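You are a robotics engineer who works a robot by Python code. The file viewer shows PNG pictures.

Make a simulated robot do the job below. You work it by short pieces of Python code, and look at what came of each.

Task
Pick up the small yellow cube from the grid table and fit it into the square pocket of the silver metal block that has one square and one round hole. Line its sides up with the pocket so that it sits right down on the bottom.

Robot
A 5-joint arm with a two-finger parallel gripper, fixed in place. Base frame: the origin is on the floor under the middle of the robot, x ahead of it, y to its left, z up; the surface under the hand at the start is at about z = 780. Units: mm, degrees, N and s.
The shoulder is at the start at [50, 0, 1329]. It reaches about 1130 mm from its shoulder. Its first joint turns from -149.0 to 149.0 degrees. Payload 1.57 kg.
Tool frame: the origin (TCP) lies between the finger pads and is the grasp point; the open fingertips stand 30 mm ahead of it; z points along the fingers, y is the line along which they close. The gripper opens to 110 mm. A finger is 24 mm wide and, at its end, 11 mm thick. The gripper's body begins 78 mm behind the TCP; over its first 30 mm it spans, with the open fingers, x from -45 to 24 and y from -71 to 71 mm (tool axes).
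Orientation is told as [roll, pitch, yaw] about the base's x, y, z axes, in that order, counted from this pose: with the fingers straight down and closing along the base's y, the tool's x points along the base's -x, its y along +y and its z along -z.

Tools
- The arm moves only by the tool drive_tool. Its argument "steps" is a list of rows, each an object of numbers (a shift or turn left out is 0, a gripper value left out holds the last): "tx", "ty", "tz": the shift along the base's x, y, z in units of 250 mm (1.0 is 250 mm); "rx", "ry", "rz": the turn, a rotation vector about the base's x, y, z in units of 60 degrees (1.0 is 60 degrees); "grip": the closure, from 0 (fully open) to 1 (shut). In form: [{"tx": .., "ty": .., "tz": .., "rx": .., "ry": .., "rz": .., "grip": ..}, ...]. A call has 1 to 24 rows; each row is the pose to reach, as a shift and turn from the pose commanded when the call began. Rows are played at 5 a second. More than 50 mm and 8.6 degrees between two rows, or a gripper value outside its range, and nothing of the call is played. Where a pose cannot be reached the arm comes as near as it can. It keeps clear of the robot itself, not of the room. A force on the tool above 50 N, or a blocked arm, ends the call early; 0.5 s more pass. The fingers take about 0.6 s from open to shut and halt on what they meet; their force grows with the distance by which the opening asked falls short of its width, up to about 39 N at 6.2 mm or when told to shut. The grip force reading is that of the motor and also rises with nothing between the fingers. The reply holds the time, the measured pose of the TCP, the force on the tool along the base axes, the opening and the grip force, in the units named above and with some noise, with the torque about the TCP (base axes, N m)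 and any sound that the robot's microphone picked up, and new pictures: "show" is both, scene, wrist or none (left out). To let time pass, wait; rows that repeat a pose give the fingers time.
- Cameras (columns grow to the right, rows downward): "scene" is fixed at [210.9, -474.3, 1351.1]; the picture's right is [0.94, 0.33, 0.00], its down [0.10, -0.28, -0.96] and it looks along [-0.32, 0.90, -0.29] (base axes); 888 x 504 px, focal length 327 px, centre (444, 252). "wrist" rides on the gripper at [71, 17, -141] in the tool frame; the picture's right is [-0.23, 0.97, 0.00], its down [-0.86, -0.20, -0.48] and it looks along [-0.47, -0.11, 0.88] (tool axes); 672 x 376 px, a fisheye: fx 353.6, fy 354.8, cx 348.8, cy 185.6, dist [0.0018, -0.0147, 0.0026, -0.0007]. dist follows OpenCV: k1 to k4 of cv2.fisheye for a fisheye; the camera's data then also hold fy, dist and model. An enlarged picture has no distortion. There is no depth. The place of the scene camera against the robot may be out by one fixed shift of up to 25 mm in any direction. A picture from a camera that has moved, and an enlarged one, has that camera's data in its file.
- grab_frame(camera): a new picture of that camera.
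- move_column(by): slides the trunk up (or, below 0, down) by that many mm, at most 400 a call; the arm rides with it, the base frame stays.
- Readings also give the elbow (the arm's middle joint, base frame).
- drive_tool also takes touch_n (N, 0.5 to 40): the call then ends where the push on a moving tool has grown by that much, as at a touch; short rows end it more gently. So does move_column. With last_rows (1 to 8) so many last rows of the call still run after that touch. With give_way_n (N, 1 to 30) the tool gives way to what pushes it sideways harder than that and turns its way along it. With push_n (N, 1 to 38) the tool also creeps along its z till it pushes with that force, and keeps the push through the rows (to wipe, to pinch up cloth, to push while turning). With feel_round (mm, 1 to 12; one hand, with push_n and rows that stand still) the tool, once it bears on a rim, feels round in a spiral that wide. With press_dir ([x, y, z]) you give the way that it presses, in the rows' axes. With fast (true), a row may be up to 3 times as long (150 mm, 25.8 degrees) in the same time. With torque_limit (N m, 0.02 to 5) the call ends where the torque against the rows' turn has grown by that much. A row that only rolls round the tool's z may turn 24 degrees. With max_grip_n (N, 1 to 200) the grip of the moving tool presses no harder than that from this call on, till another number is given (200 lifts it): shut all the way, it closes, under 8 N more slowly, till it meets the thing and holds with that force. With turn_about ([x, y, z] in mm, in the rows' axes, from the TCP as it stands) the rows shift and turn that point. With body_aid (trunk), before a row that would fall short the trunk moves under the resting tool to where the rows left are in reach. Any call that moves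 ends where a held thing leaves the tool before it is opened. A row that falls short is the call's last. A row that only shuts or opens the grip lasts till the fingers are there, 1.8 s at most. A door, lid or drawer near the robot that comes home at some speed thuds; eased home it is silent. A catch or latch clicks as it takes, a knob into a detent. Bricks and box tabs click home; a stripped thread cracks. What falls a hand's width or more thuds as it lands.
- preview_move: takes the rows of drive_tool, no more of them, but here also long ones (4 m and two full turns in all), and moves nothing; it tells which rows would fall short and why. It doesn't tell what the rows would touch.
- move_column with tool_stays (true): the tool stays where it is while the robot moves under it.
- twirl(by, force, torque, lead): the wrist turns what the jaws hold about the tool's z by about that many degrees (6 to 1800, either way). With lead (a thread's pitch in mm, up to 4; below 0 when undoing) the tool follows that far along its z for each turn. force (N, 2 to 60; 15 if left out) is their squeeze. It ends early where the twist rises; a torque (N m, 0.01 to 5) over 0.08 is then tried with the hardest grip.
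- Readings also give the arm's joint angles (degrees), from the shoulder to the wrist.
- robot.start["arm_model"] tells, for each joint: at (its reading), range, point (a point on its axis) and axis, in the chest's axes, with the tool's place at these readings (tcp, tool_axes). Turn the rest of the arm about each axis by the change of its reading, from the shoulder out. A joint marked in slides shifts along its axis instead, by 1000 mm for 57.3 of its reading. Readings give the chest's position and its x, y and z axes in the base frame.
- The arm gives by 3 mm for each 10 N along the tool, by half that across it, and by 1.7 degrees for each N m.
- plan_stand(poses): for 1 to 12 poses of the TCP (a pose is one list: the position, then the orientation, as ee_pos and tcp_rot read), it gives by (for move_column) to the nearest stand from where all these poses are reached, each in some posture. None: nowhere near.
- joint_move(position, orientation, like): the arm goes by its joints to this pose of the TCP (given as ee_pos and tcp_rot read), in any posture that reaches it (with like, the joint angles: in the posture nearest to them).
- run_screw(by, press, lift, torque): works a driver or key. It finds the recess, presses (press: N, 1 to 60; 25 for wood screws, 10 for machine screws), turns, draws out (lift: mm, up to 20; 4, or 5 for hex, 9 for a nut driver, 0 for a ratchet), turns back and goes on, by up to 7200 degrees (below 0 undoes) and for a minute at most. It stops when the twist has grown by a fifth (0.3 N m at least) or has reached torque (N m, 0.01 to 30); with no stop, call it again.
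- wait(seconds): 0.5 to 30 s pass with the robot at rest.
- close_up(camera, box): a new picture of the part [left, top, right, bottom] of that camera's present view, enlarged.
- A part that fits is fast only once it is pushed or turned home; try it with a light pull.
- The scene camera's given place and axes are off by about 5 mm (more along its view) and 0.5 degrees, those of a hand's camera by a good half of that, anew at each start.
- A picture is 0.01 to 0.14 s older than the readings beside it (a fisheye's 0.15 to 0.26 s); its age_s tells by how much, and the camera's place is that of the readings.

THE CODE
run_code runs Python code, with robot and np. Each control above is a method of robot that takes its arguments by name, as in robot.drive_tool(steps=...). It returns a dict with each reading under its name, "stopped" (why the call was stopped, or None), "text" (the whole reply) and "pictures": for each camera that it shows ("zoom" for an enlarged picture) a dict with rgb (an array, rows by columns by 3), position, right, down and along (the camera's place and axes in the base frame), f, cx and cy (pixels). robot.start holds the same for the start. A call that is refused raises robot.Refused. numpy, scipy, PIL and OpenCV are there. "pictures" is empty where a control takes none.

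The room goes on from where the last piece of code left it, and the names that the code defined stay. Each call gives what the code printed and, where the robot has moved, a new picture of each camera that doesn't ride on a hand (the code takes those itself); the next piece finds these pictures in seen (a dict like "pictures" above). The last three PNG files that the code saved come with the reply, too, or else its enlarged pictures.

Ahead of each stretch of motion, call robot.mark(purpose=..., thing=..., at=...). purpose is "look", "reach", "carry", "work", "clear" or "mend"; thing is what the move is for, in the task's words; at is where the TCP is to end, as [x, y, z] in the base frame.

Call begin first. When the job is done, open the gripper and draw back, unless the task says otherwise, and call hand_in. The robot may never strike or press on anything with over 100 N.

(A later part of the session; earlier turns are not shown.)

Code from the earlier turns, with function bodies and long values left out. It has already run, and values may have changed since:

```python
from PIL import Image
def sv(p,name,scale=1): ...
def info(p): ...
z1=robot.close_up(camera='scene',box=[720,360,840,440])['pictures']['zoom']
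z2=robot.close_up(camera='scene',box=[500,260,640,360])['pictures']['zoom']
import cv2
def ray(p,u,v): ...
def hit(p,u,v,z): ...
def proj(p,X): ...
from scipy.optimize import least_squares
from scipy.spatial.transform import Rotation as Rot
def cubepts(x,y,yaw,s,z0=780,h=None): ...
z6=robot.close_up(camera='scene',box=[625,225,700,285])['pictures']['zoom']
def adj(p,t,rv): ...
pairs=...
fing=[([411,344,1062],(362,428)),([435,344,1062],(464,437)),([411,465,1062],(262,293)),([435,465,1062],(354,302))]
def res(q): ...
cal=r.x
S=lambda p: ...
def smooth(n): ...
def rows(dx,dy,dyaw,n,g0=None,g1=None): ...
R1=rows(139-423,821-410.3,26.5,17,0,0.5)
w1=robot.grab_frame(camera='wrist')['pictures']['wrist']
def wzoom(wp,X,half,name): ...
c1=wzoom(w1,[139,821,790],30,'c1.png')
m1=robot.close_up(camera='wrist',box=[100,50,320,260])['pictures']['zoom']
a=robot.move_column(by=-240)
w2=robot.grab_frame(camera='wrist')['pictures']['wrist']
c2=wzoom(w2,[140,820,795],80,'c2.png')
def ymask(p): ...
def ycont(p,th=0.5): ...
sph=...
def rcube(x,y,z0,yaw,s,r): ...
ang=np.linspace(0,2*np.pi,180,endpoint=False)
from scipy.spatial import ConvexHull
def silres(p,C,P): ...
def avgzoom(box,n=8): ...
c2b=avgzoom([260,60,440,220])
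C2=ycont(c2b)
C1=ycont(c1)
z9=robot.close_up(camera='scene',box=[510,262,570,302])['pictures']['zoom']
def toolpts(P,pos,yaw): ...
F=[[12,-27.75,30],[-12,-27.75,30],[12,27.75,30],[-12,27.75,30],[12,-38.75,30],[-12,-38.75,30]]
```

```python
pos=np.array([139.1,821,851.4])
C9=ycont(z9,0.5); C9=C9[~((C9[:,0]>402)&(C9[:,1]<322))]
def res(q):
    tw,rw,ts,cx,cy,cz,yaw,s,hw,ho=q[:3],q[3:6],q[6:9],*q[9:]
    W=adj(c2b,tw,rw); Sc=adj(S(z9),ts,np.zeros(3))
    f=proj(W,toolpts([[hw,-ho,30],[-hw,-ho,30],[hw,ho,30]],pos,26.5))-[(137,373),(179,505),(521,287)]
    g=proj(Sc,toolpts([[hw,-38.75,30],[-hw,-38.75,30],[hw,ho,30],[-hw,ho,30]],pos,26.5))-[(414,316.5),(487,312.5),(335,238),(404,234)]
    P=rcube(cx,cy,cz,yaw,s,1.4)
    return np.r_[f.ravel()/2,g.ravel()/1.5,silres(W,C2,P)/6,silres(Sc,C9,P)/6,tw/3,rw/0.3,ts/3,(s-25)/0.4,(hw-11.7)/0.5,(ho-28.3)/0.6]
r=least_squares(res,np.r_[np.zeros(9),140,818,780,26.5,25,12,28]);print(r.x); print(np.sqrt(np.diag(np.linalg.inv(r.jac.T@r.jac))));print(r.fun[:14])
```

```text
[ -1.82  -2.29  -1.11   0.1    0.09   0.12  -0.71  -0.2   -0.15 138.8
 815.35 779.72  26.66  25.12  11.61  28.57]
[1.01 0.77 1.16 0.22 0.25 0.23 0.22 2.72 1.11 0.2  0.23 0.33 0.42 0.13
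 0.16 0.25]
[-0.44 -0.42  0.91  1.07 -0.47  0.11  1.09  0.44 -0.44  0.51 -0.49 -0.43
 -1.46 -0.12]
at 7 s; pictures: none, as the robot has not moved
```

```python
wcal=r.x.copy()
robot.mark(purpose='reach',thing='small yellow cube',at=[138.8,815.4,827])
a=robot.drive_tool(steps=rows(-0.3,-5.6,0.15,2)); print(a['ee_pos'],a['tcp_rot'])
a=robot.move_column(by=-24.4); print(a['ee_pos'],a['contact_force'])
c3=robot.close_up(camera='wrist',box=[260,80,440,240])['pictures']['zoom']; sv(c3,'c3.png')
z10=robot.close_up(camera='scene',box=[510,262,570,302])['pictures']['zoom']; sv(z10,'z10.png')
```

```text
[139.7, 816.8, 851.7] [-0.1, 0.1, 26.5]
[138.1, 815.5, 826.0] [0.3, 0.3, -0.3]
at 10 s; pictures: scene, c3.png, z10.png
```

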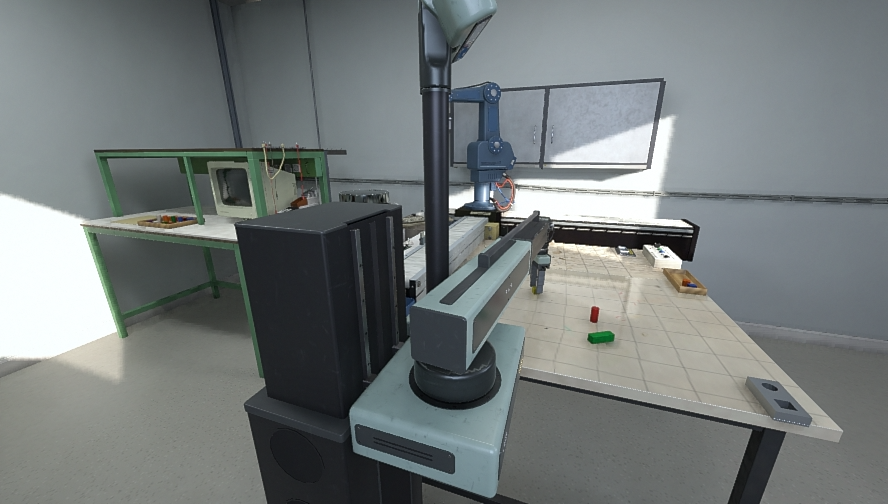

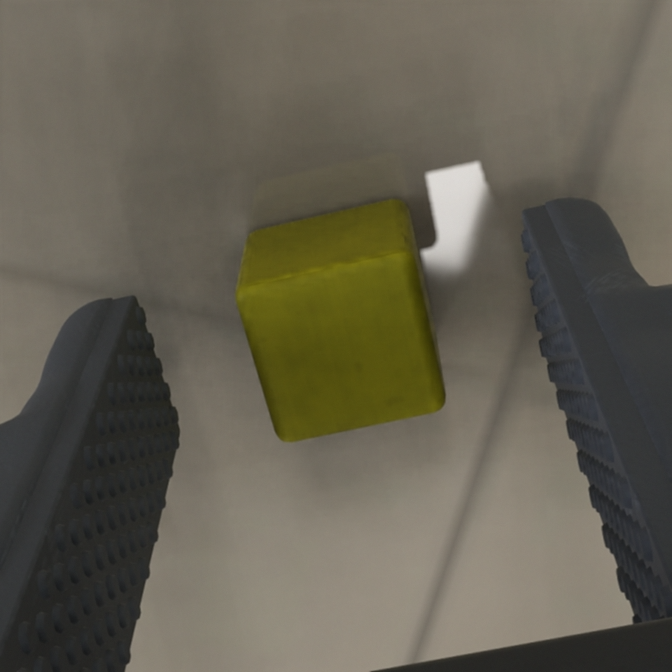

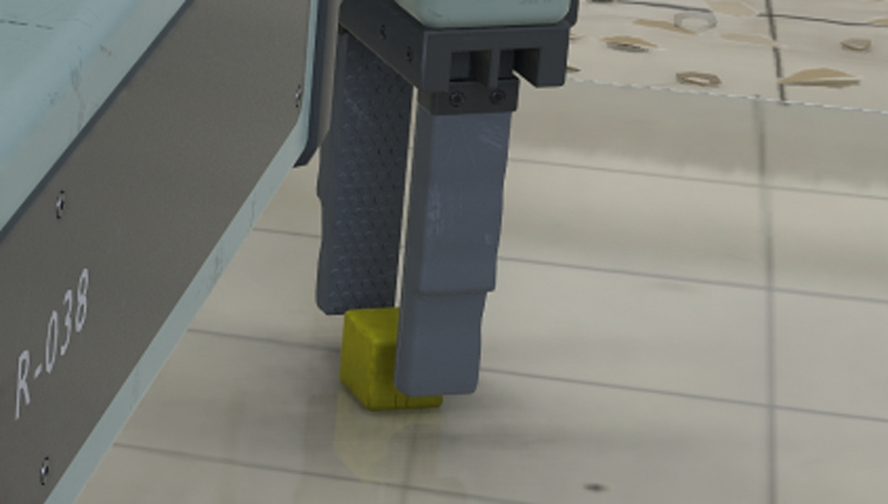

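```python
a=robot.drive_tool(steps=[dict(grip=1)],max_grip_n=24); print(a['text'])
c4=robot.close_up(camera='wrist',box=[260,80,440,240])['pictures']['zoom']; sv(c4,'c4.png')
z11=robot.close_up(camera='scene',box=[516,276,560,302])['pictures']['zoom']; sv(z11,'z11.png')
print(hit(S(z2),564,310,779),hit(S(z2),571,242,829))
```

```text
time_s: 11.3
ee_pos: [138.3, 816.9, 828.1]
tcp_rot: [-0.2, 0.1, 26.6]
contact_force: [0.2, 0.3, 0.6]
mean force: [0.2, -0.16, 0.02]
wrist_torque: [-0.01, 0.03, 0.0]
grip_width: 25.0
grip_force: 22.9
joint angles: [-83.8, 0.0, 0.0, 17.3, 0.0, -90.2, 57.2]
elbow: [127.1, 715.9, 1066.4]
joints allow a turn about the tool's z of: [110.0, -230.0]
trunk travel left (down, up): [-560.0, 410.0]
chest position: [-0.2, -1.0, 1065.8]
chest axes: [[1.0, 0.0, 0.0001], [0.0, 1.0, -0.0001], [-0.0001, 0.0001, 1.0]]
[344.53 640.15 779.  ] [342.94 641.23 829.  ]
at 11 s; pictures: scene, c4.png, z11.png
```

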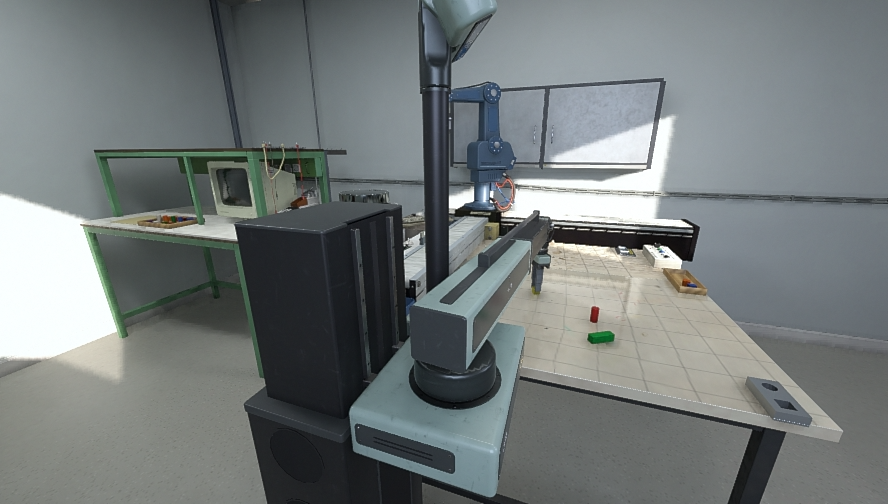

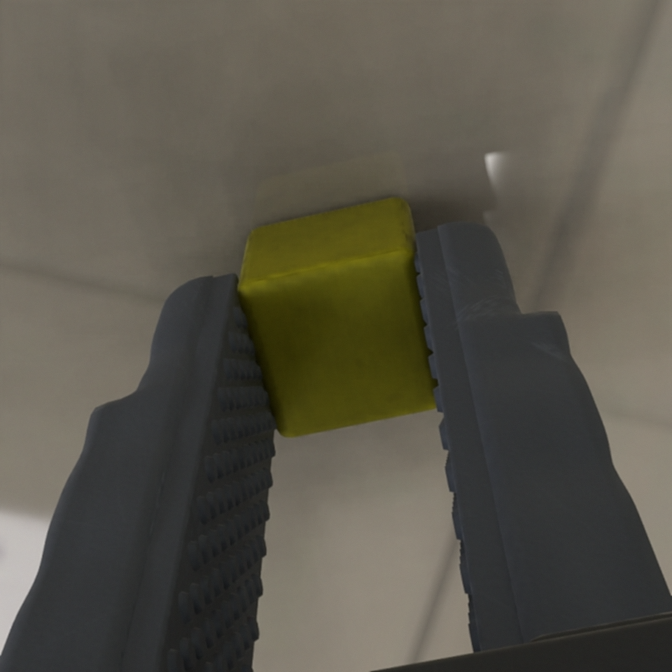

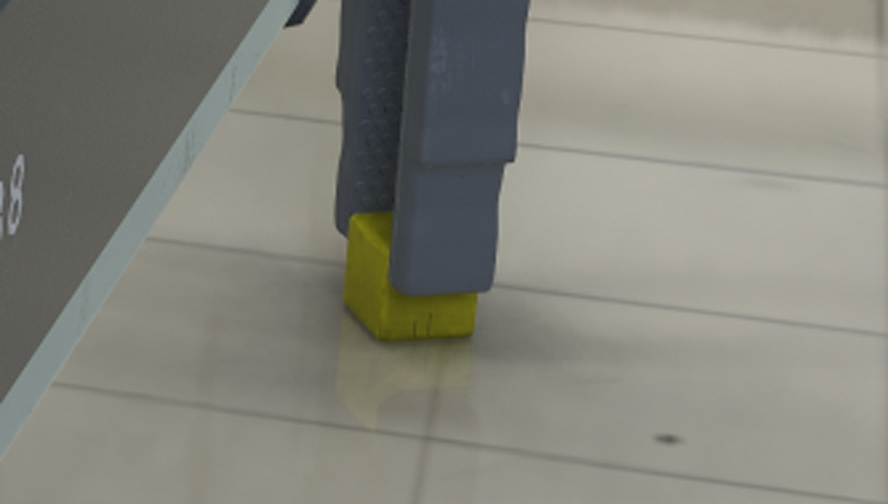

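```python
fing2=list(zip(toolpts([[11.6,-38.75,30],[-11.6,-38.75,30],[11.6,28.5,30],[-11.6,28.5,30]],[139.1,821.4,851.6],26.5),[(414,316.5),(487,312.5),(335,238),(404,234)]))
def res(q):
    t,rv,zt,hb,tw,rw=q[:3],q[3:6],q[6],q[7],q[8:11],q[11:14]
    o=[]
    for a,ua,b,ub,k in pairs:
        X=hit(adj(b,tw,rw),*ub,zt+k*hb)
        o+=list((proj(adj(a,t,rv),X)[0]-ua)/a['f']*1000/0.8)
    for X,u in fing: o+=list((proj(adj(z6,t,rv),X)[0]-u)/z6['f']*1000/1.0)
    for X,u in fing2: o+=list((proj(adj(z9,t,rv),X)[0]-u)/z9['f']*1000/1.0)
    return np.r_[o,t/15,rv/0.4,(tw-[0,-1.9,-1])/1,(rw-[.13,.04,.12])/0.22,(zt-780)/0.7]
r=least_squares(res,cal);print(r.x); cal=r.x
pk=np.array([hit(S(z1),*q,cal[6]+cal[7]) for q in [(401,243),(507,263),(558,322),(450,301)]]);print(pk,pk.mean(0))
print([hit(S(z1),*q,cal[6]+cal[7]) for q in [(239,103),(435,137),(650,368),(419,322)]])
pc=pk.mean(0)
robot.mark(purpose='carry',thing='small yellow cube into the square pocket of the silver metal block',at=[round(pc[0],1),round(pc[1],1),835])
a=robot.move_column(by=80); print(a['ee_pos'],a['grip_width'],a['grip_force'],a['stopped'])
c5=robot.close_up(camera='wrist',box=[260,80,440,240])['pictures']['zoom']; sv(c5,'c5.png')
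R2=rows(pc[0]-138.8,pc[1]-815.8,-26.65,24)
print(robot.preview_move(steps=R2)['text'])
```

```text
[-14.13   5.92 -19.65   0.06   0.24  -0.11 779.75  23.99   0.5   -2.29
  -0.99   0.01   0.06   0.19]
[[686.73 344.21 803.75]
 [715.99 344.12 803.75]
 [715.28 314.99 803.75]
 [686.71 315.07 803.75]] [701.18 329.6  803.75]
[array([670.79, 418.87, 803.75]), array([730.88, 418.88, 803.75]), array([730.84, 299.31, 803.75]), array([671.27, 299.64, 803.75])]
[139.1, 816.2, 907.0] 25.0 22.5 None
every row is in reach
at 13 s; pictures: scene, c5.png
```

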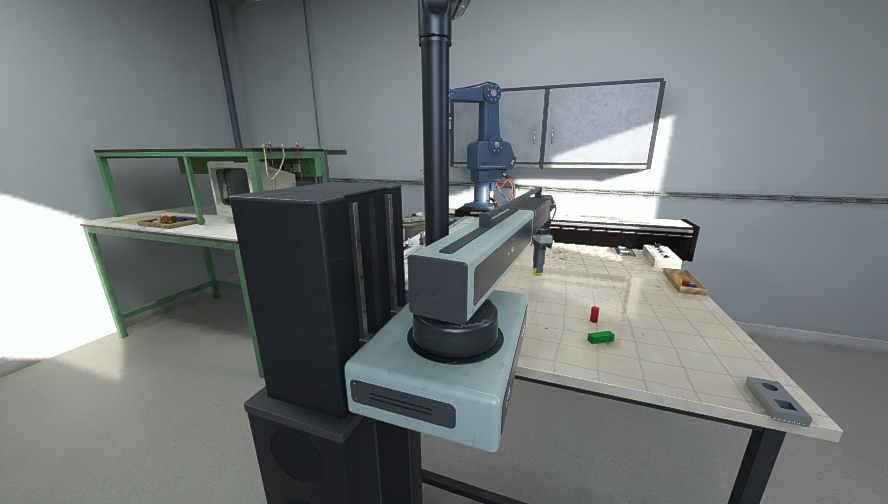

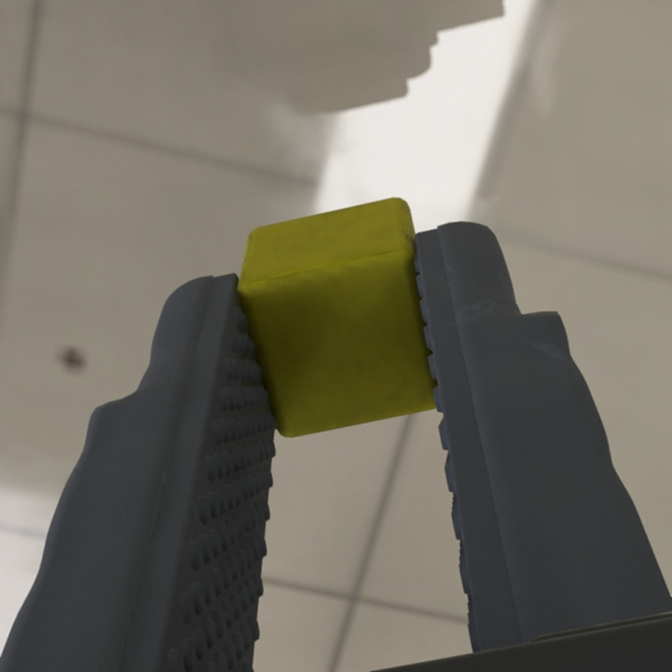

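```python
a=robot.drive_tool(steps=R2); print(a['text'])
c6=robot.close_up(camera='wrist',box=[260,50,440,230])['pictures']['zoom']; sv(c6,'c6.png');print(info(c6))
z12=robot.close_up(camera='scene',box=[735,340,865,430])['pictures']['zoom']; sv(z12,'z12.png')
print(proj(c6,pk))
```

```text
time_s: 18.0
ee_pos: [702.5, 329.4, 906.8]
tcp_rot: [0.0, -0.1, -0.1]
contact_force: [0.2, 0.3, 0.8]
wrist_torque: [-0.01, 0.0, -0.02]
grip_width: 25.0
grip_force: 23.3
joint angles: [-26.8, 0.0, 0.0, 12.0, 0.0, -89.9, 26.9]
elbow: [614.1, 283.3, 1145.4]
joints allow a turn about the tool's z of: [140.0, -200.0]
trunk travel left (down, up): [-640.0, 330.0]
chest position: [-0.0, 1.3, 1146.6]
chest axes: [[1.0, 0.0, -0.0001], [0.0, 1.0, 0.0], [0.0001, 0.0, 1.0]]
{'position': array([ 631.1,  345.7, 1047.6]), 'right': array([0.23, 0.97, 0.  ]), 'down': array([ 0.85, -0.2 ,  0.48]), 'along': array([ 0.47, -0.11, -0.88]), 'f': 1225.8, 'cx': 331.2, 'cy': 509.4, 'age_s': 0.208}
[[388.26 157.86]
 [417.02 297.62]
 [279.88 324.98]
 [244.58 191.82]]
at 18 s; pictures: scene, c6.png, z12.png
```

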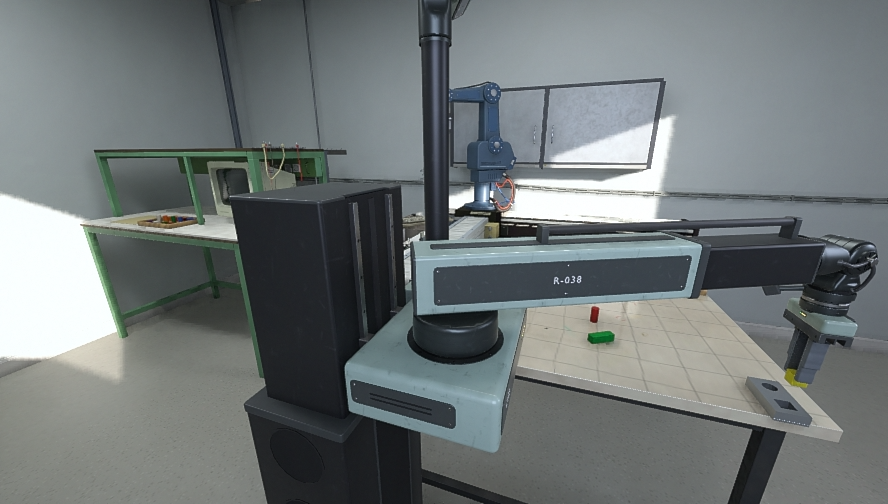

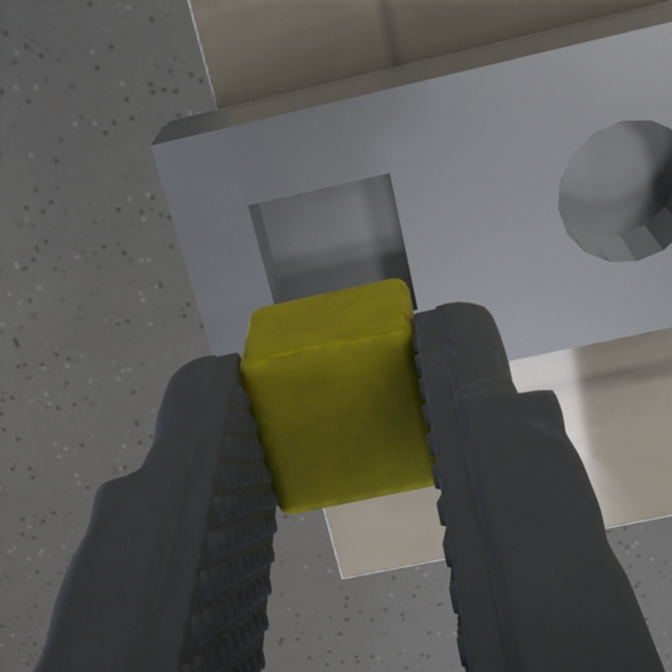

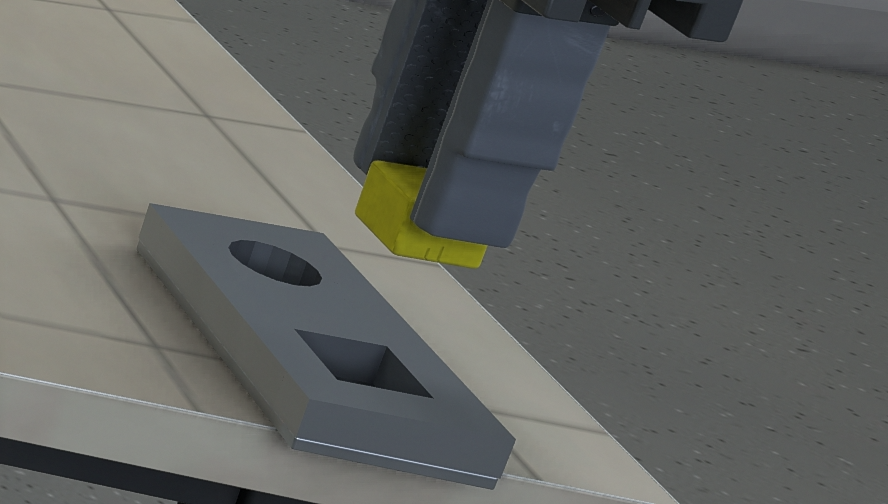

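```python
def fitrel(cw,pw,Cw,cs,ps,Cs,zc):
    Sc=S(cs)
    def res(q):
        px,py,pyaw,pw_,cx,cy,cz,cyaw,s=q[:9]; tw,rw,ts,rs=q[9:12],q[12:15],q[15:18],q[18:21]
        W=adj(cw,tw,rw); SS=adj(Sc,ts,rs)
        Pk=cubepts(px,py,pyaw,pw_,784,20)[:4]; P=rcube(cx,cy,cz,cyaw,s,1.4)
        o=[(proj(W,Pk[i])[0]-u)/1.0 for i,u in pw.items()]+[(proj(SS,Pk[i])[0]-u)/0.8 for i,u in ps.items()]
        return np.r_[np.ravel(o),silres(W,Cw,P)/6,silres(SS,Cs,P)/5,tw/3,(rw-[.13,.04,.15])/.22,ts/3,rs/.25,(s-25.1)/.15,(cz-zc)/.7,(cx-701.2)/1,(cy-329.6)/1,(pw_-29)/.3]
    r=least_squares(res,np.r_[701,329.6,0,29,701,329.6,zc,0,25,np.zeros(12)],loss='soft_l1')
    Cv=np.linalg.inv(r.jac.T@r.jac)
    print(r.x);print('pocket-cube',r.x[0]-r.x[4],r.x[1]-r.x[5],r.x[2]-r.x[7],'sd',[np.sqrt(Cv[i,i]+Cv[j,j]-2*Cv[i,j]) for i,j in((0,4),(1,5),(2,7))],r.fun[:14],np.abs(r.fun[14:-17]).max()*6)
    return r.x
Cw=ycont(c6); Cw=Cw[(Cw[:,1]<305)|((Cw[:,1]<345)&(Cw[:,0]<330))|((Cw[:,1]>470)&(Cw[:,0]>285)&(Cw[:,0]<425))]
Cs=ycont(z12); Cs=Cs[(Cs[:,0]<400)|(Cs[:,1]>250)|((Cs[:,1]<170)&(Cs[:,0]<420))]
q=fitrel(c6,{0:(390,173),3:(249,205),1:(417,308)},Cw,z12,{0:(295,329.5),1:(388,346),2:(433,398),3:(337,379)},Cs,860)
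Image.fromarray(c6['rgb'][150:350,230:450]).resize((880,800),Image.BICUBIC).save('t1.png')
Image.fromarray(z12['rgb'][310:410,280:450]).resize((1020,600),Image.BICUBIC).save('t2.png')
```

```text
[699.41 328.84  -0.34  28.56 701.3  329.65 860.32  -0.33  25.25  -0.42
  -1.66   1.5    0.2    0.93   0.11  -0.49   1.07  -0.88  -0.17  -0.26
   0.19]
pocket-cube -1.8888598381821566 -0.8062842898410736 -0.015857842456690807 sd [np.float64(0.44144349152717566), np.float64(0.30465403703003185), np.float64(0.5944737558501598)] [-0.33 -0.68  0.48 -0.7   0.02  0.14  0.47 -1.53 -0.28  0.31  0.87  0.33
  0.4  -0.08] 2.665995020636217
at 18 s; pictures: t1.png, t2.png
```

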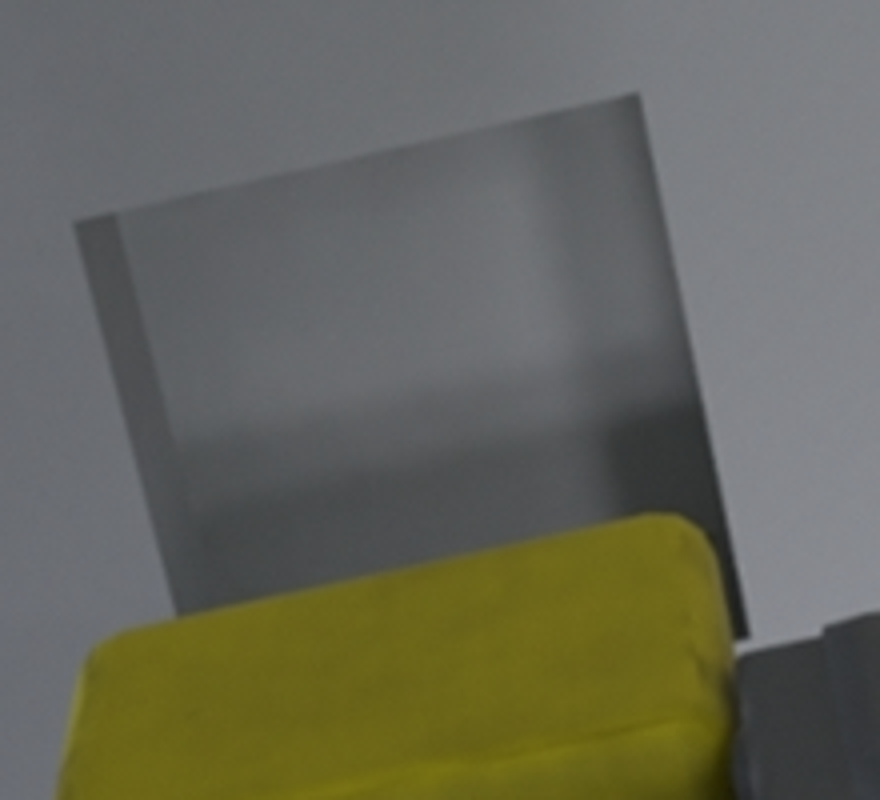

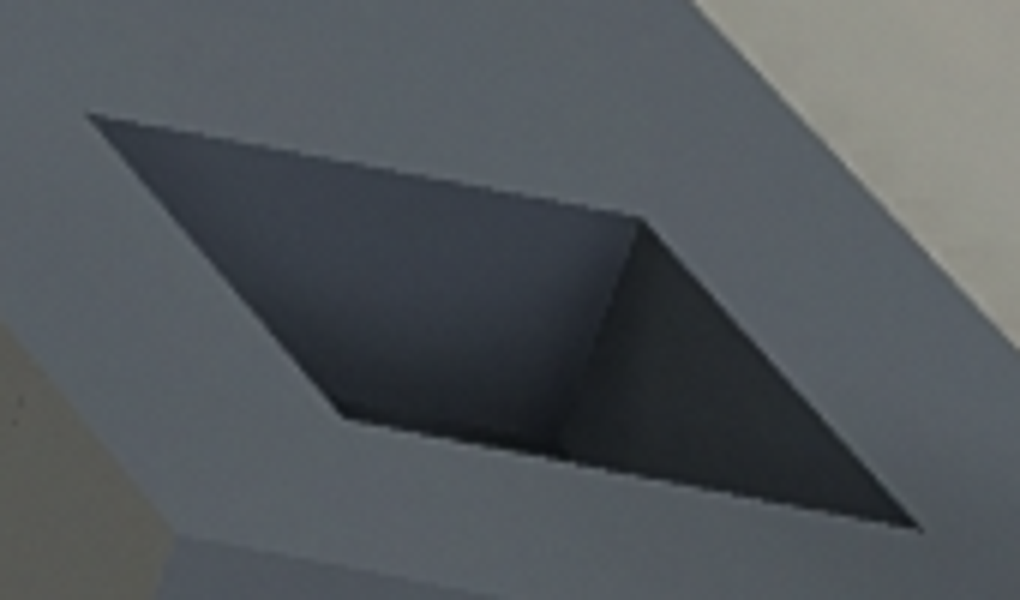

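```python
a=robot.move_column(by=-52); print(a['ee_pos'],a['contact_force'],a['stopped'])
c7=robot.close_up(camera='wrist',box=[280,90,420,220])['pictures']['zoom']; sv(c7,'c7.png');print(info(c7))
z13=robot.close_up(camera='scene',box=[755,380,825,425])['pictures']['zoom']; sv(z13,'z13.png')
```

```text
[702.9, 329.0, 854.2] [-0.7, -0.3, -0.4] None
{'position': array([631.7, 345.3, 994.3]), 'right': array([ 0.23,  0.97, -0.  ]), 'down': array([ 0.85, -0.2 ,  0.48]), 'along': array([ 0.47, -0.11, -0.88]), 'f': 1634.9, 'cx': 330.0, 'cy': 484.1, 'age_s': 0.223}
at 19 s; pictures: scene, c7.png, z13.png
```

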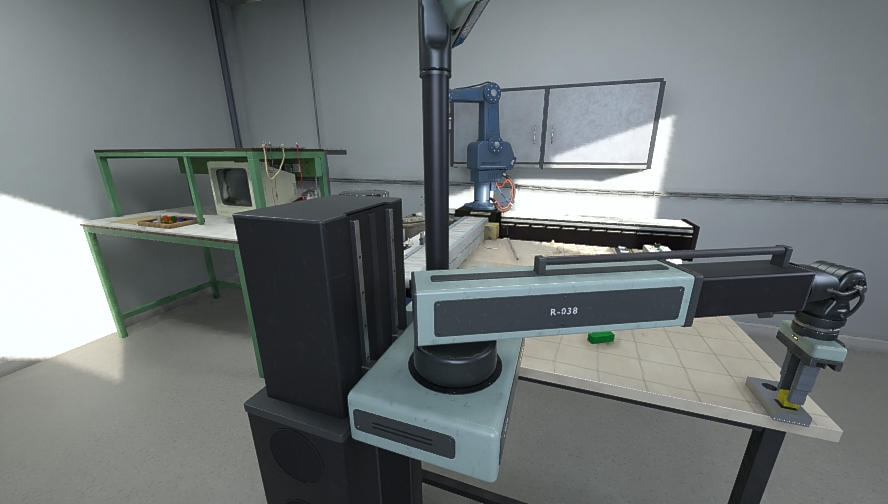

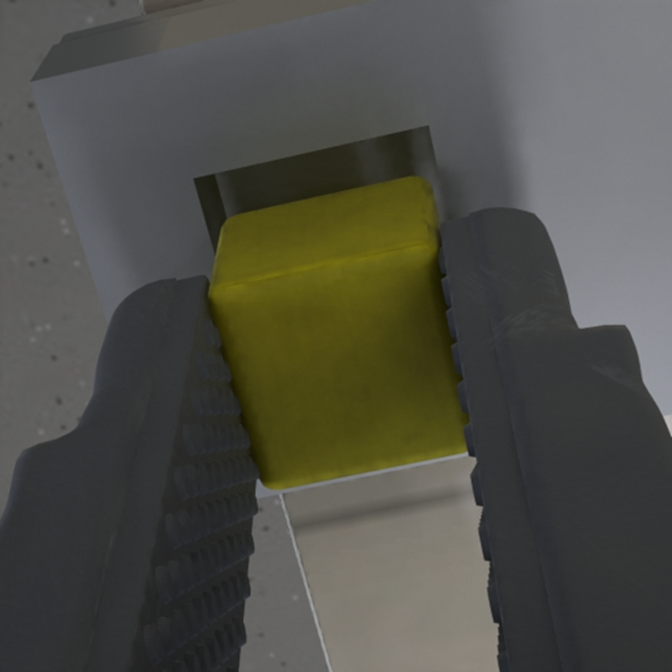

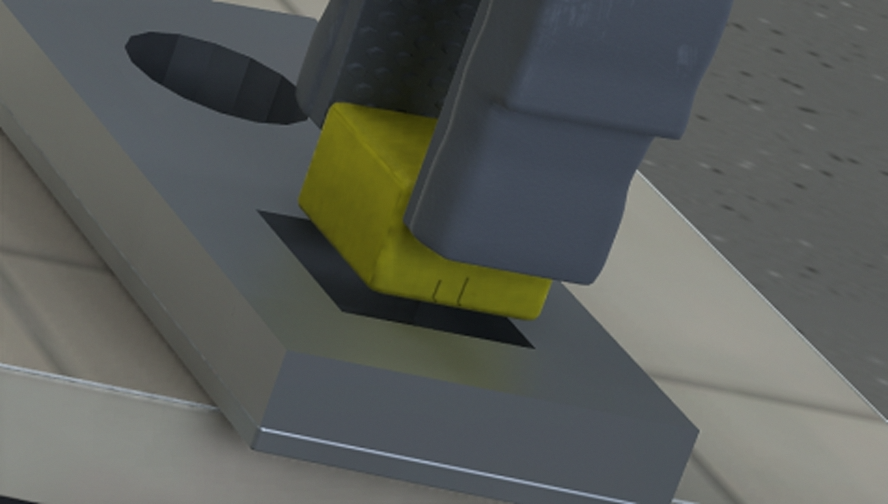

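```python
def ycont2(p,th):
    im=cv2.GaussianBlur(p['rgb'].astype(np.float32),(0,0),1.0)
    m=(((im[...,0]+im[...,1])/2-im[...,2])>th).astype(np.uint8)
    cs,_=cv2.findContours(m,cv2.RETR_EXTERNAL,cv2.CHAIN_APPROX_NONE)
    return max(cs,key=cv2.contourArea)[:,0].astype(float)
Cw=ycont2(c7,36); Cw=Cw[(Cw[:,1]<215)|((Cw[:,1]<270)&(Cw[:,0]<330))|((Cw[:,1]>440)&(Cw[:,0]>270)&(Cw[:,0]<455))]
Cs=ycont2(z13,50); Cs=Cs[(Cs[:,0]<395)|(Cs[:,1]>287)|((Cs[:,1]<118)&(Cs[:,0]<425))]
q=fitrel(c7,{0:(429.5,125),3:(193,178)},Cw,z13,{0:(256,209),2:(535,349),3:(342,310)},Cs,808)
```

```text
[699.22 329.29  -0.37  28.76 701.56 329.76 807.81   0.07  25.05  -2.7
  -0.89  -0.52   0.11   0.13   0.18  -1.11  -0.57  -0.14   0.05   0.05
   0.01]
pocket-cube -2.339630573159752 -0.46492784684221533 -0.43746350184927507 sd [np.float64(0.13610028231403143), np.float64(0.16428858128540935), np.float64(0.5170282664109189)] [-0.18 -1.17  0.51 -2.51  1.45 -0.04  1.   -0.83  0.07  0.54  0.12 -0.01
  0.03  0.07] 4.710782062250459
at 19 s; pictures: none, as the robot has not moved
```

```python
robot.mark(purpose='carry',thing='small yellow cube into the square pocket of the silver metal block',at=[699,329.1,834])
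a=robot.drive_tool(steps=rows(-2.3,-0.5,-0.3,1)); print(a['ee_pos'],a['tcp_rot'],a['contact_force'])
c8=robot.close_up(camera='wrist',box=[280,90,420,220])['pictures']['zoom']; sv(c8,'c8.png')
z14=robot.close_up(camera='scene',box=[755,380,825,425])['pictures']['zoom']; sv(z14,'z14.png')
```

```text
[699.1, 328.4, 855.3] [0.0, -0.1, -0.1] [-0.2, 1.0, 0.2]
at 20 s; pictures: scene, c8.png, z14.png
```

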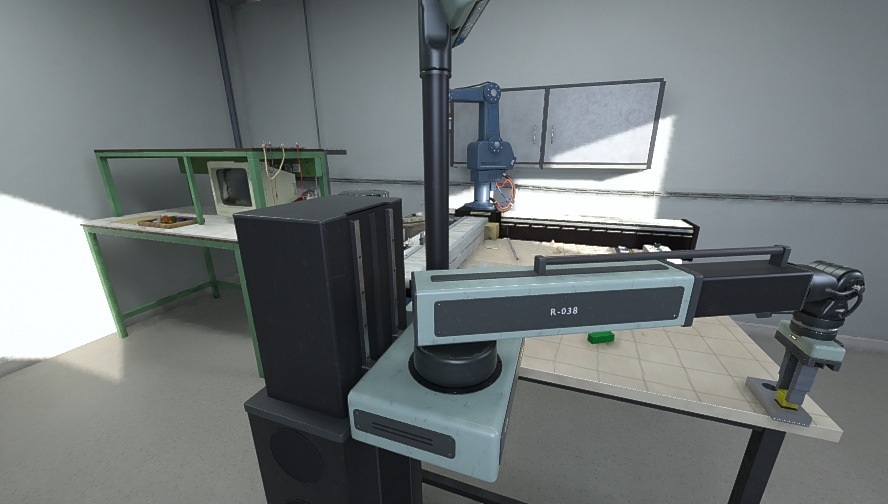

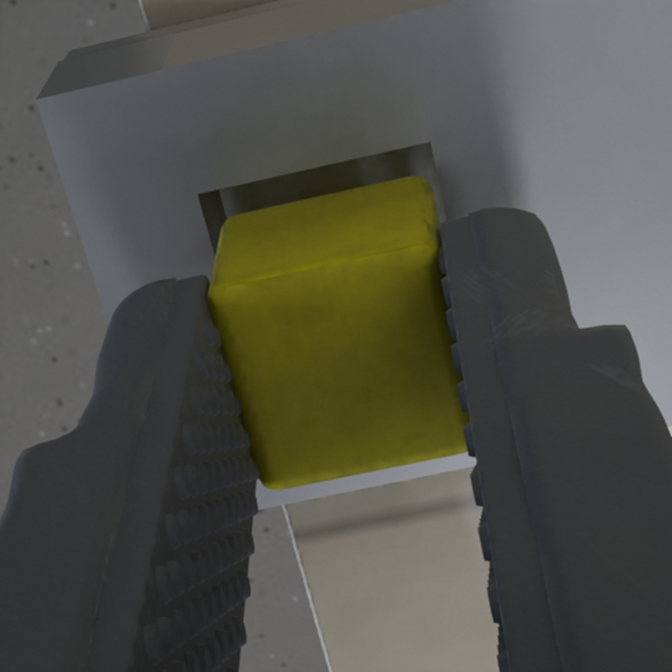

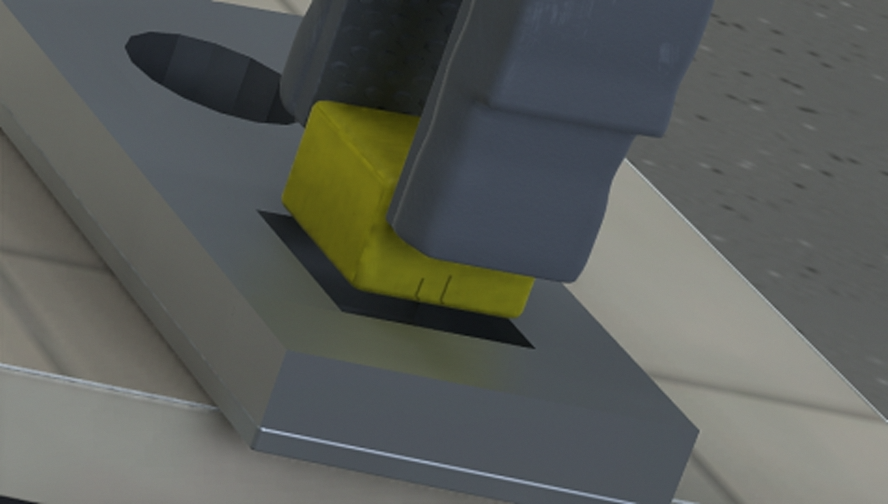

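```python
a=robot.move_column(by=-20.6,touch_n=4); print(a['text'])
c9=robot.close_up(camera='wrist',box=[280,90,420,220])['pictures']['zoom']; sv(c9,'c9.png')
z15=robot.close_up(camera='scene',box=[755,380,825,425])['pictures']['zoom']; sv(z15,'z15.png')
```

```text
time_s: 21.5
ee_pos: [699.4, 328.5, 834.8]
tcp_rot: [0.0, -0.1, -0.1]
contact_force: [0.7, -0.4, -1.1]
wrist_torque: [0.02, 0.02, -0.02]
grip_width: 25.0
grip_force: 22.0
joint angles: [-26.9, 0.0, 0.0, 11.9, -0.1, -89.9, 26.9]
elbow: [610.4, 284.6, 1075.7]
trunk travel left (down, up): [-567.0, 403.0]
chest position: [0.6, -0.4, 1072.2]
chest axes: [[1.0, 0.0, -0.0001], [0.0, 1.0, -0.0001], [0.0001, 0.0001, 1.0]]
at 22 s; pictures: scene, c9.png, z15.png
```

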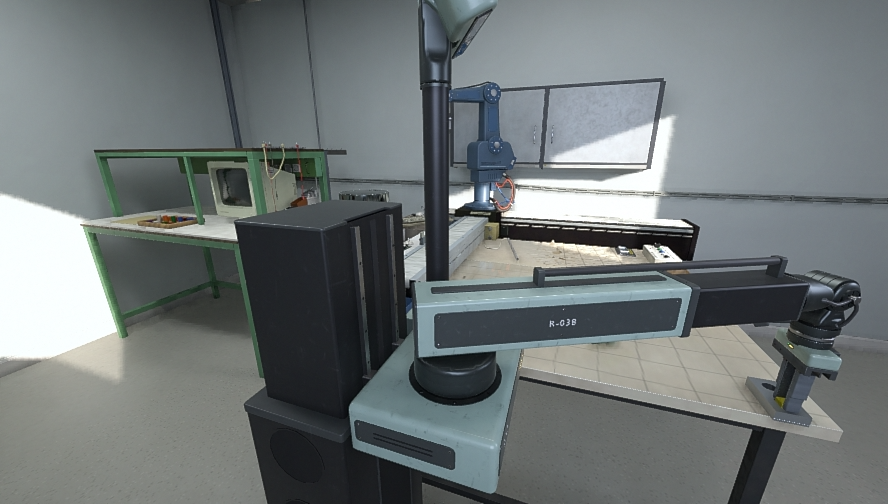

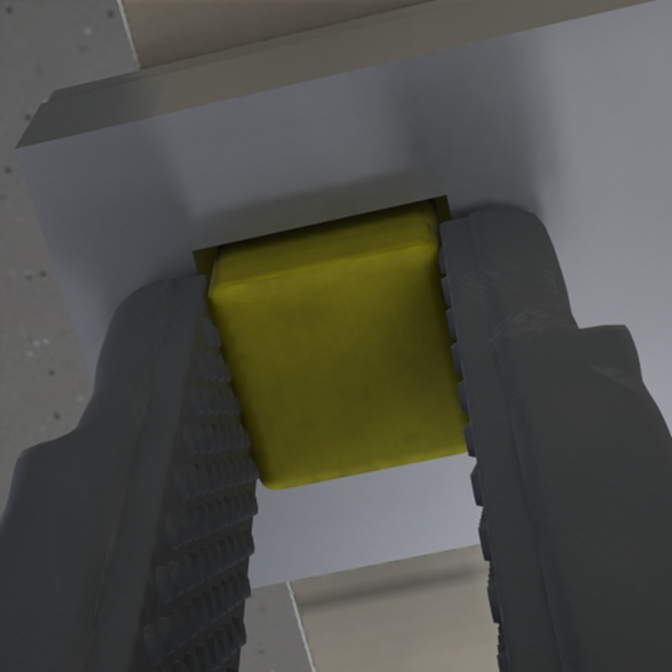

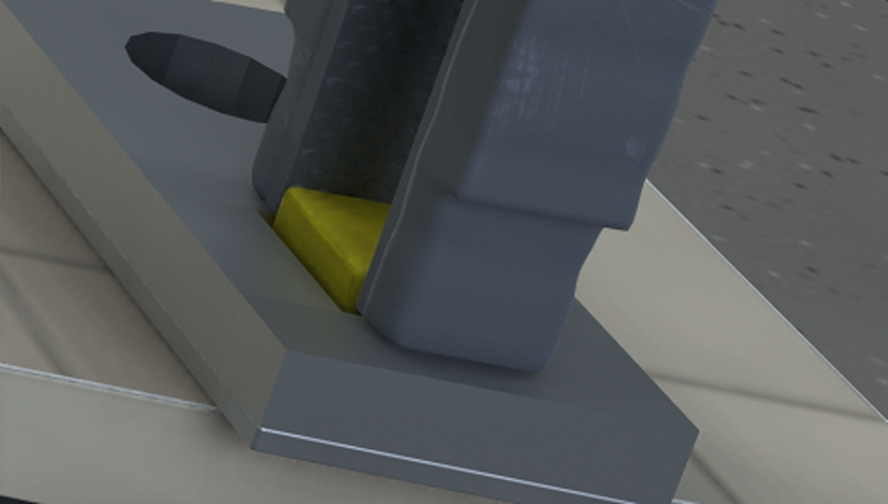

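```python
robot.mark(purpose='clear',thing='small yellow cube',at=[699,329,955])
a=robot.drive_tool(steps=[dict(grip=0.55)]); print(a['text'])
c10=robot.close_up(camera='wrist',box=[280,90,420,220])['pictures']['zoom']; sv(c10,'c10.png')
z16=robot.close_up(camera='scene',box=[755,380,825,425])['pictures']['zoom']; sv(z16,'z16.png')
```

```text
time_s: 22.2
ee_pos: [699.4, 328.5, 834.9]
tcp_rot: [0.0, -0.1, -0.1]
contact_force: [-0.6, -0.1, -0.3]
mean force: [-0.01, 0.02, 0.12]
wrist_torque: [0.05, -0.04, -0.02]
grip_width: 49.8
grip_force: 0.1
joint angles: [-26.9, 0.0, 0.0, 11.9, -0.1, -89.9, 26.9]
elbow: [610.4, 284.6, 1075.7]
joints allow a turn about the tool's z of: [140.0, -200.0]
trunk travel left (down, up): [-567.0, 403.0]
chest position: [0.6, -0.5, 1072.4]
chest axes: [[1.0, 0.0, -0.0001], [0.0, 1.0, 0.0], [0.0001, 0.0, 1.0]]
at 22 s; pictures: scene, c10.png, z16.png
```

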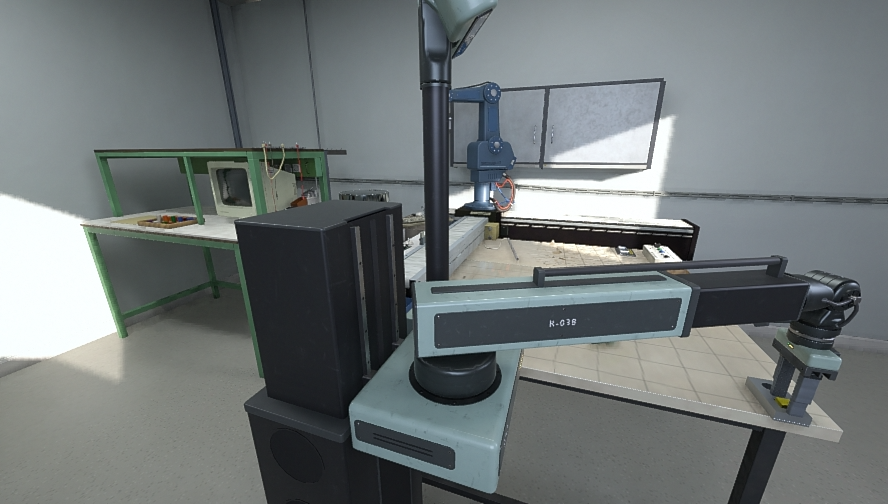

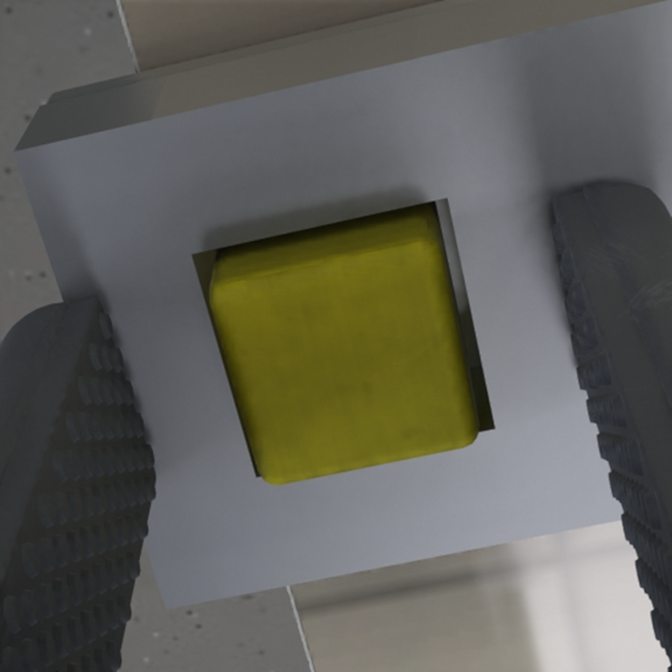

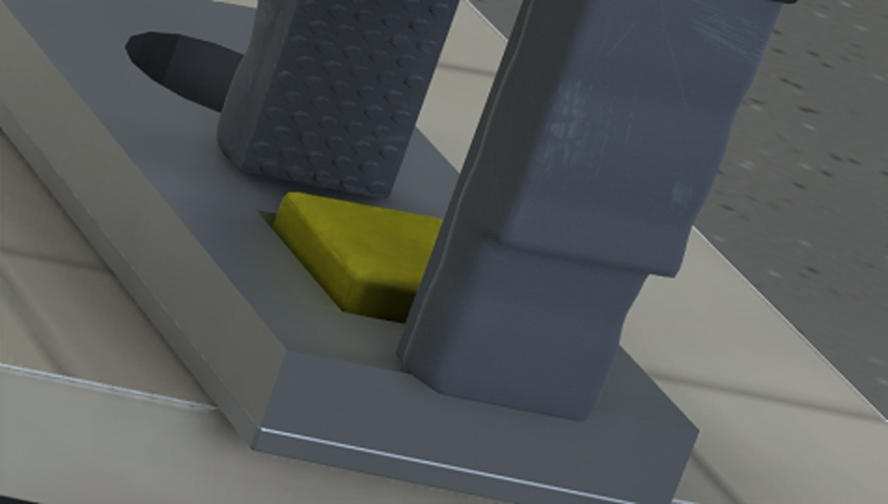

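```python
Image.fromarray(c6['rgb'][200:280,570:672]).resize((1020,800),Image.BICUBIC).save('t1.png')
Image.fromarray(np.clip(z1['rgb'][235:330,440:565].astype(float)*2.2,0,255).astype(np.uint8)).resize((1000,760),Image.BICUBIC).save('t2.png')
c11=robot.close_up(camera='wrist',box=[280,90,420,220])['pictures']['zoom']
z17=robot.close_up(camera='scene',box=[755,380,825,425])['pictures']['zoom']
Cw=ycont2(c11,36); Cw=Cw[(Cw[:,1]>290)]
Cs=ycont2(z17,50); Cs=Cs[((Cs[:,1]<220)&(Cs[:,0]<430)&(Cs[:,0]>278))]
q=fitrel(c11,{0:(447,198),3:(192,254),1:(495,429),2:(256,477)},Cw,z17,{0:(256,209),3:(342,310)},Cs,785.5)
Image.fromarray(np.hstack([z15['rgb'][160:340,230:450],z17['rgb'][160:340,230:450]])).resize((1320,540),Image.BICUBIC).save('t3.png')
```

```text
[701.27 330.08  -0.08  28.76 701.26 329.78 786.33   0.08  25.14  -0.33
  -1.6    0.71   0.16   0.05   0.17  -0.23  -0.19  -0.1    0.05   0.02
  -0.03]
pocket-cube 0.004350609453240395 0.304557677123114 -0.1593435434788304 sd [np.float64(0.1145710950907567), np.float64(0.07109379448155634), np.float64(0.3418547137819956)] [ 0.46  0.06 -0.08  0.44 -0.47 -0.42 -0.06  0.42 -0.15 -0.42 -0.28  0.31
  0.13  0.1 ] 2.4769365088326936
at 22 s; pictures: t1.png, t2.png, t3.png
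```

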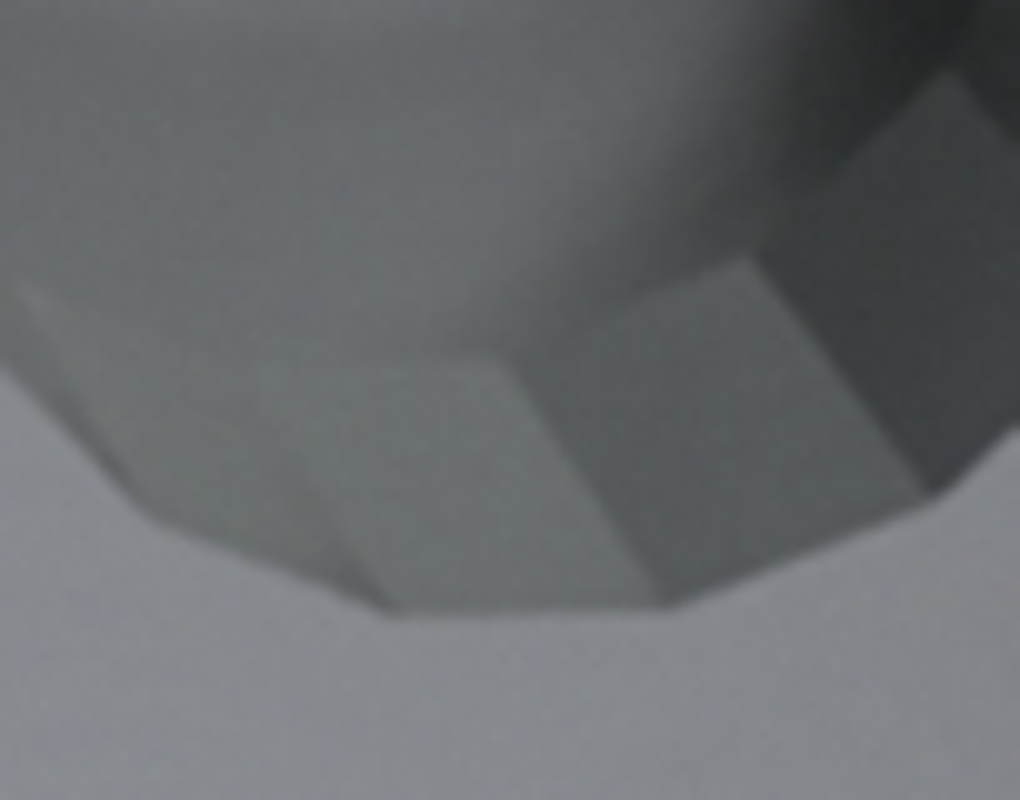

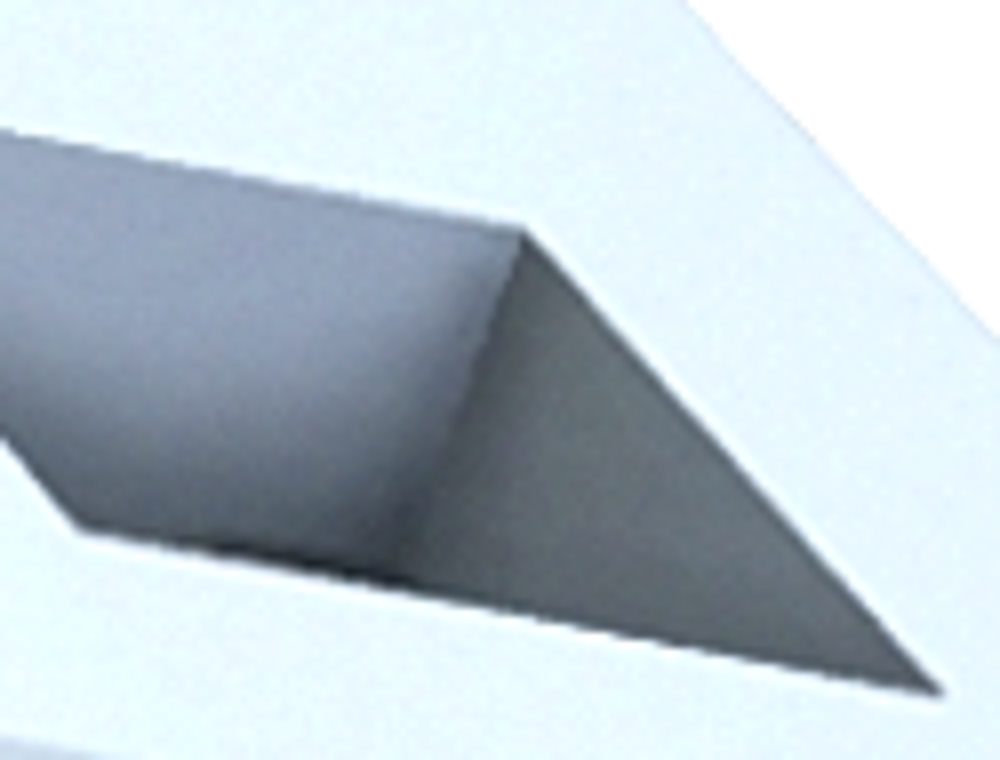

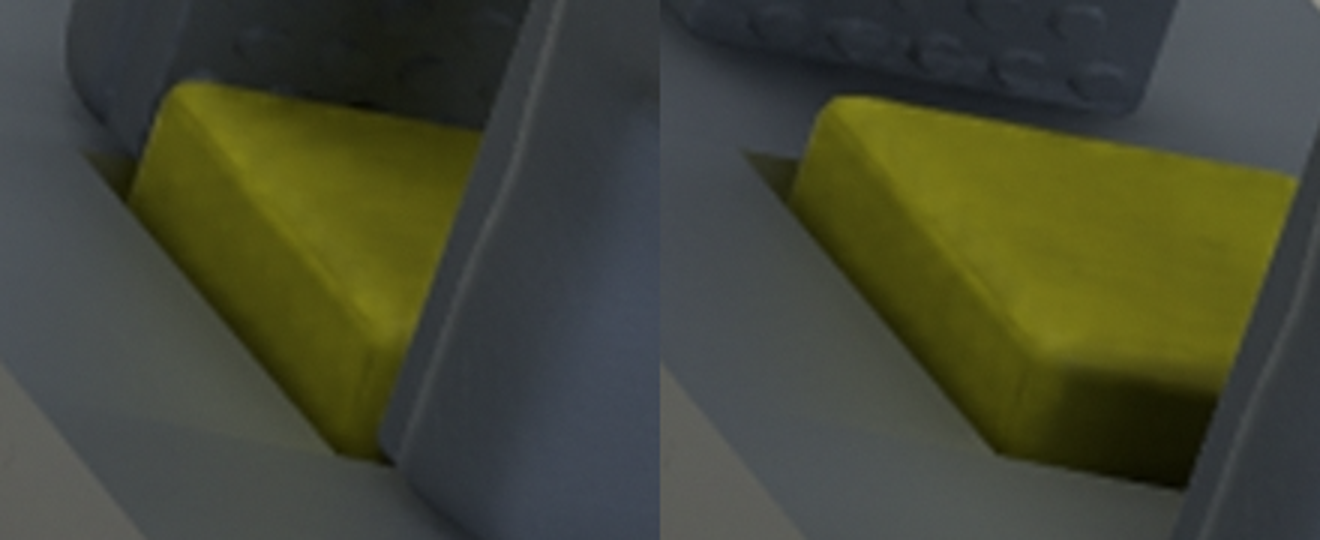

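```python
W=adj(c6,np.array([-2.1,-1.3,-0.5]),np.array([.13,.1,.17]))
for t,b in [((636,260.2),(619.5,235.3)),((663,249.2),(644,225))]:
    X=hit(W,*t,804); r=least_squares(lambda d:proj(W,X-[0,0,d[0]])[0]-b,[18]); print('round hole depth',r.x,r.fun)
yt=np.mean([hit(W,73/4+229.6,221/4+149.6,804)[1],hit(W,177/4+229.6,612/4+149.6,804)[1]])
for b in [(117/4+229.6,213/4+149.6),(175/4+229.6,442/4+149.6)]:
    o,d=ray(W,*b); print('square pocket depth',804-(o+d*(yt-o[1])/d[1])[2])
W=adj(c7,np.array([-2.7,-.9,-0.5]),np.array([.13,.1,.17]))
yt=hit(W,193,178,804)[1]; o,d=ray(W,214.5,174); print(804-(o+d*(yt-o[1])/d[1])[2])
```

```text
round hole depth [17.36] [-1.38  1.02]
round hole depth [17.56] [-0.73  0.61]
square pocket depth 19.51174129119329
square pocket depth 18.780073567774934
18.652222993986697
at 22 s; pictures: none, as the robot has not moved
```

```python
a=robot.move_column(by=120); print(a['text'])
c12=robot.close_up(camera='wrist',box=[280,40,460,190])['pictures']['zoom']; sv(c12,'c12.png')
z18=robot.close_up(camera='scene',box=[720,360,840,440])['pictures']['zoom']; sv(z18,'z18.png')
z19=robot.close_up(camera='scene',box=[500,260,640,360])['pictures']['zoom']; sv(z19,'z19.png')
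```

```text
time_s: 24.1
ee_pos: [698.4, 329.6, 954.1]
tcp_rot: [0.0, -0.1, -0.1]
contact_force: [0.2, -0.3, -0.3]
wrist_torque: [0.02, 0.01, 0.0]
grip_width: 49.8
grip_force: 0.1
joint angles: [-26.9, 0.0, 0.0, 11.9, -0.1, -89.9, 27.0]
elbow: [610.3, 284.6, 1194.2]
trunk travel left (down, up): [-687.0, 283.0]
chest position: [0.5, -0.4, 1191.9]
chest axes: [[1.0, 0.0, -0.0002], [0.0, 1.0, -0.0001], [0.0002, 0.0001, 1.0]]
at 24 s; pictures: scene, c12.png, z18.png, z19.png
```

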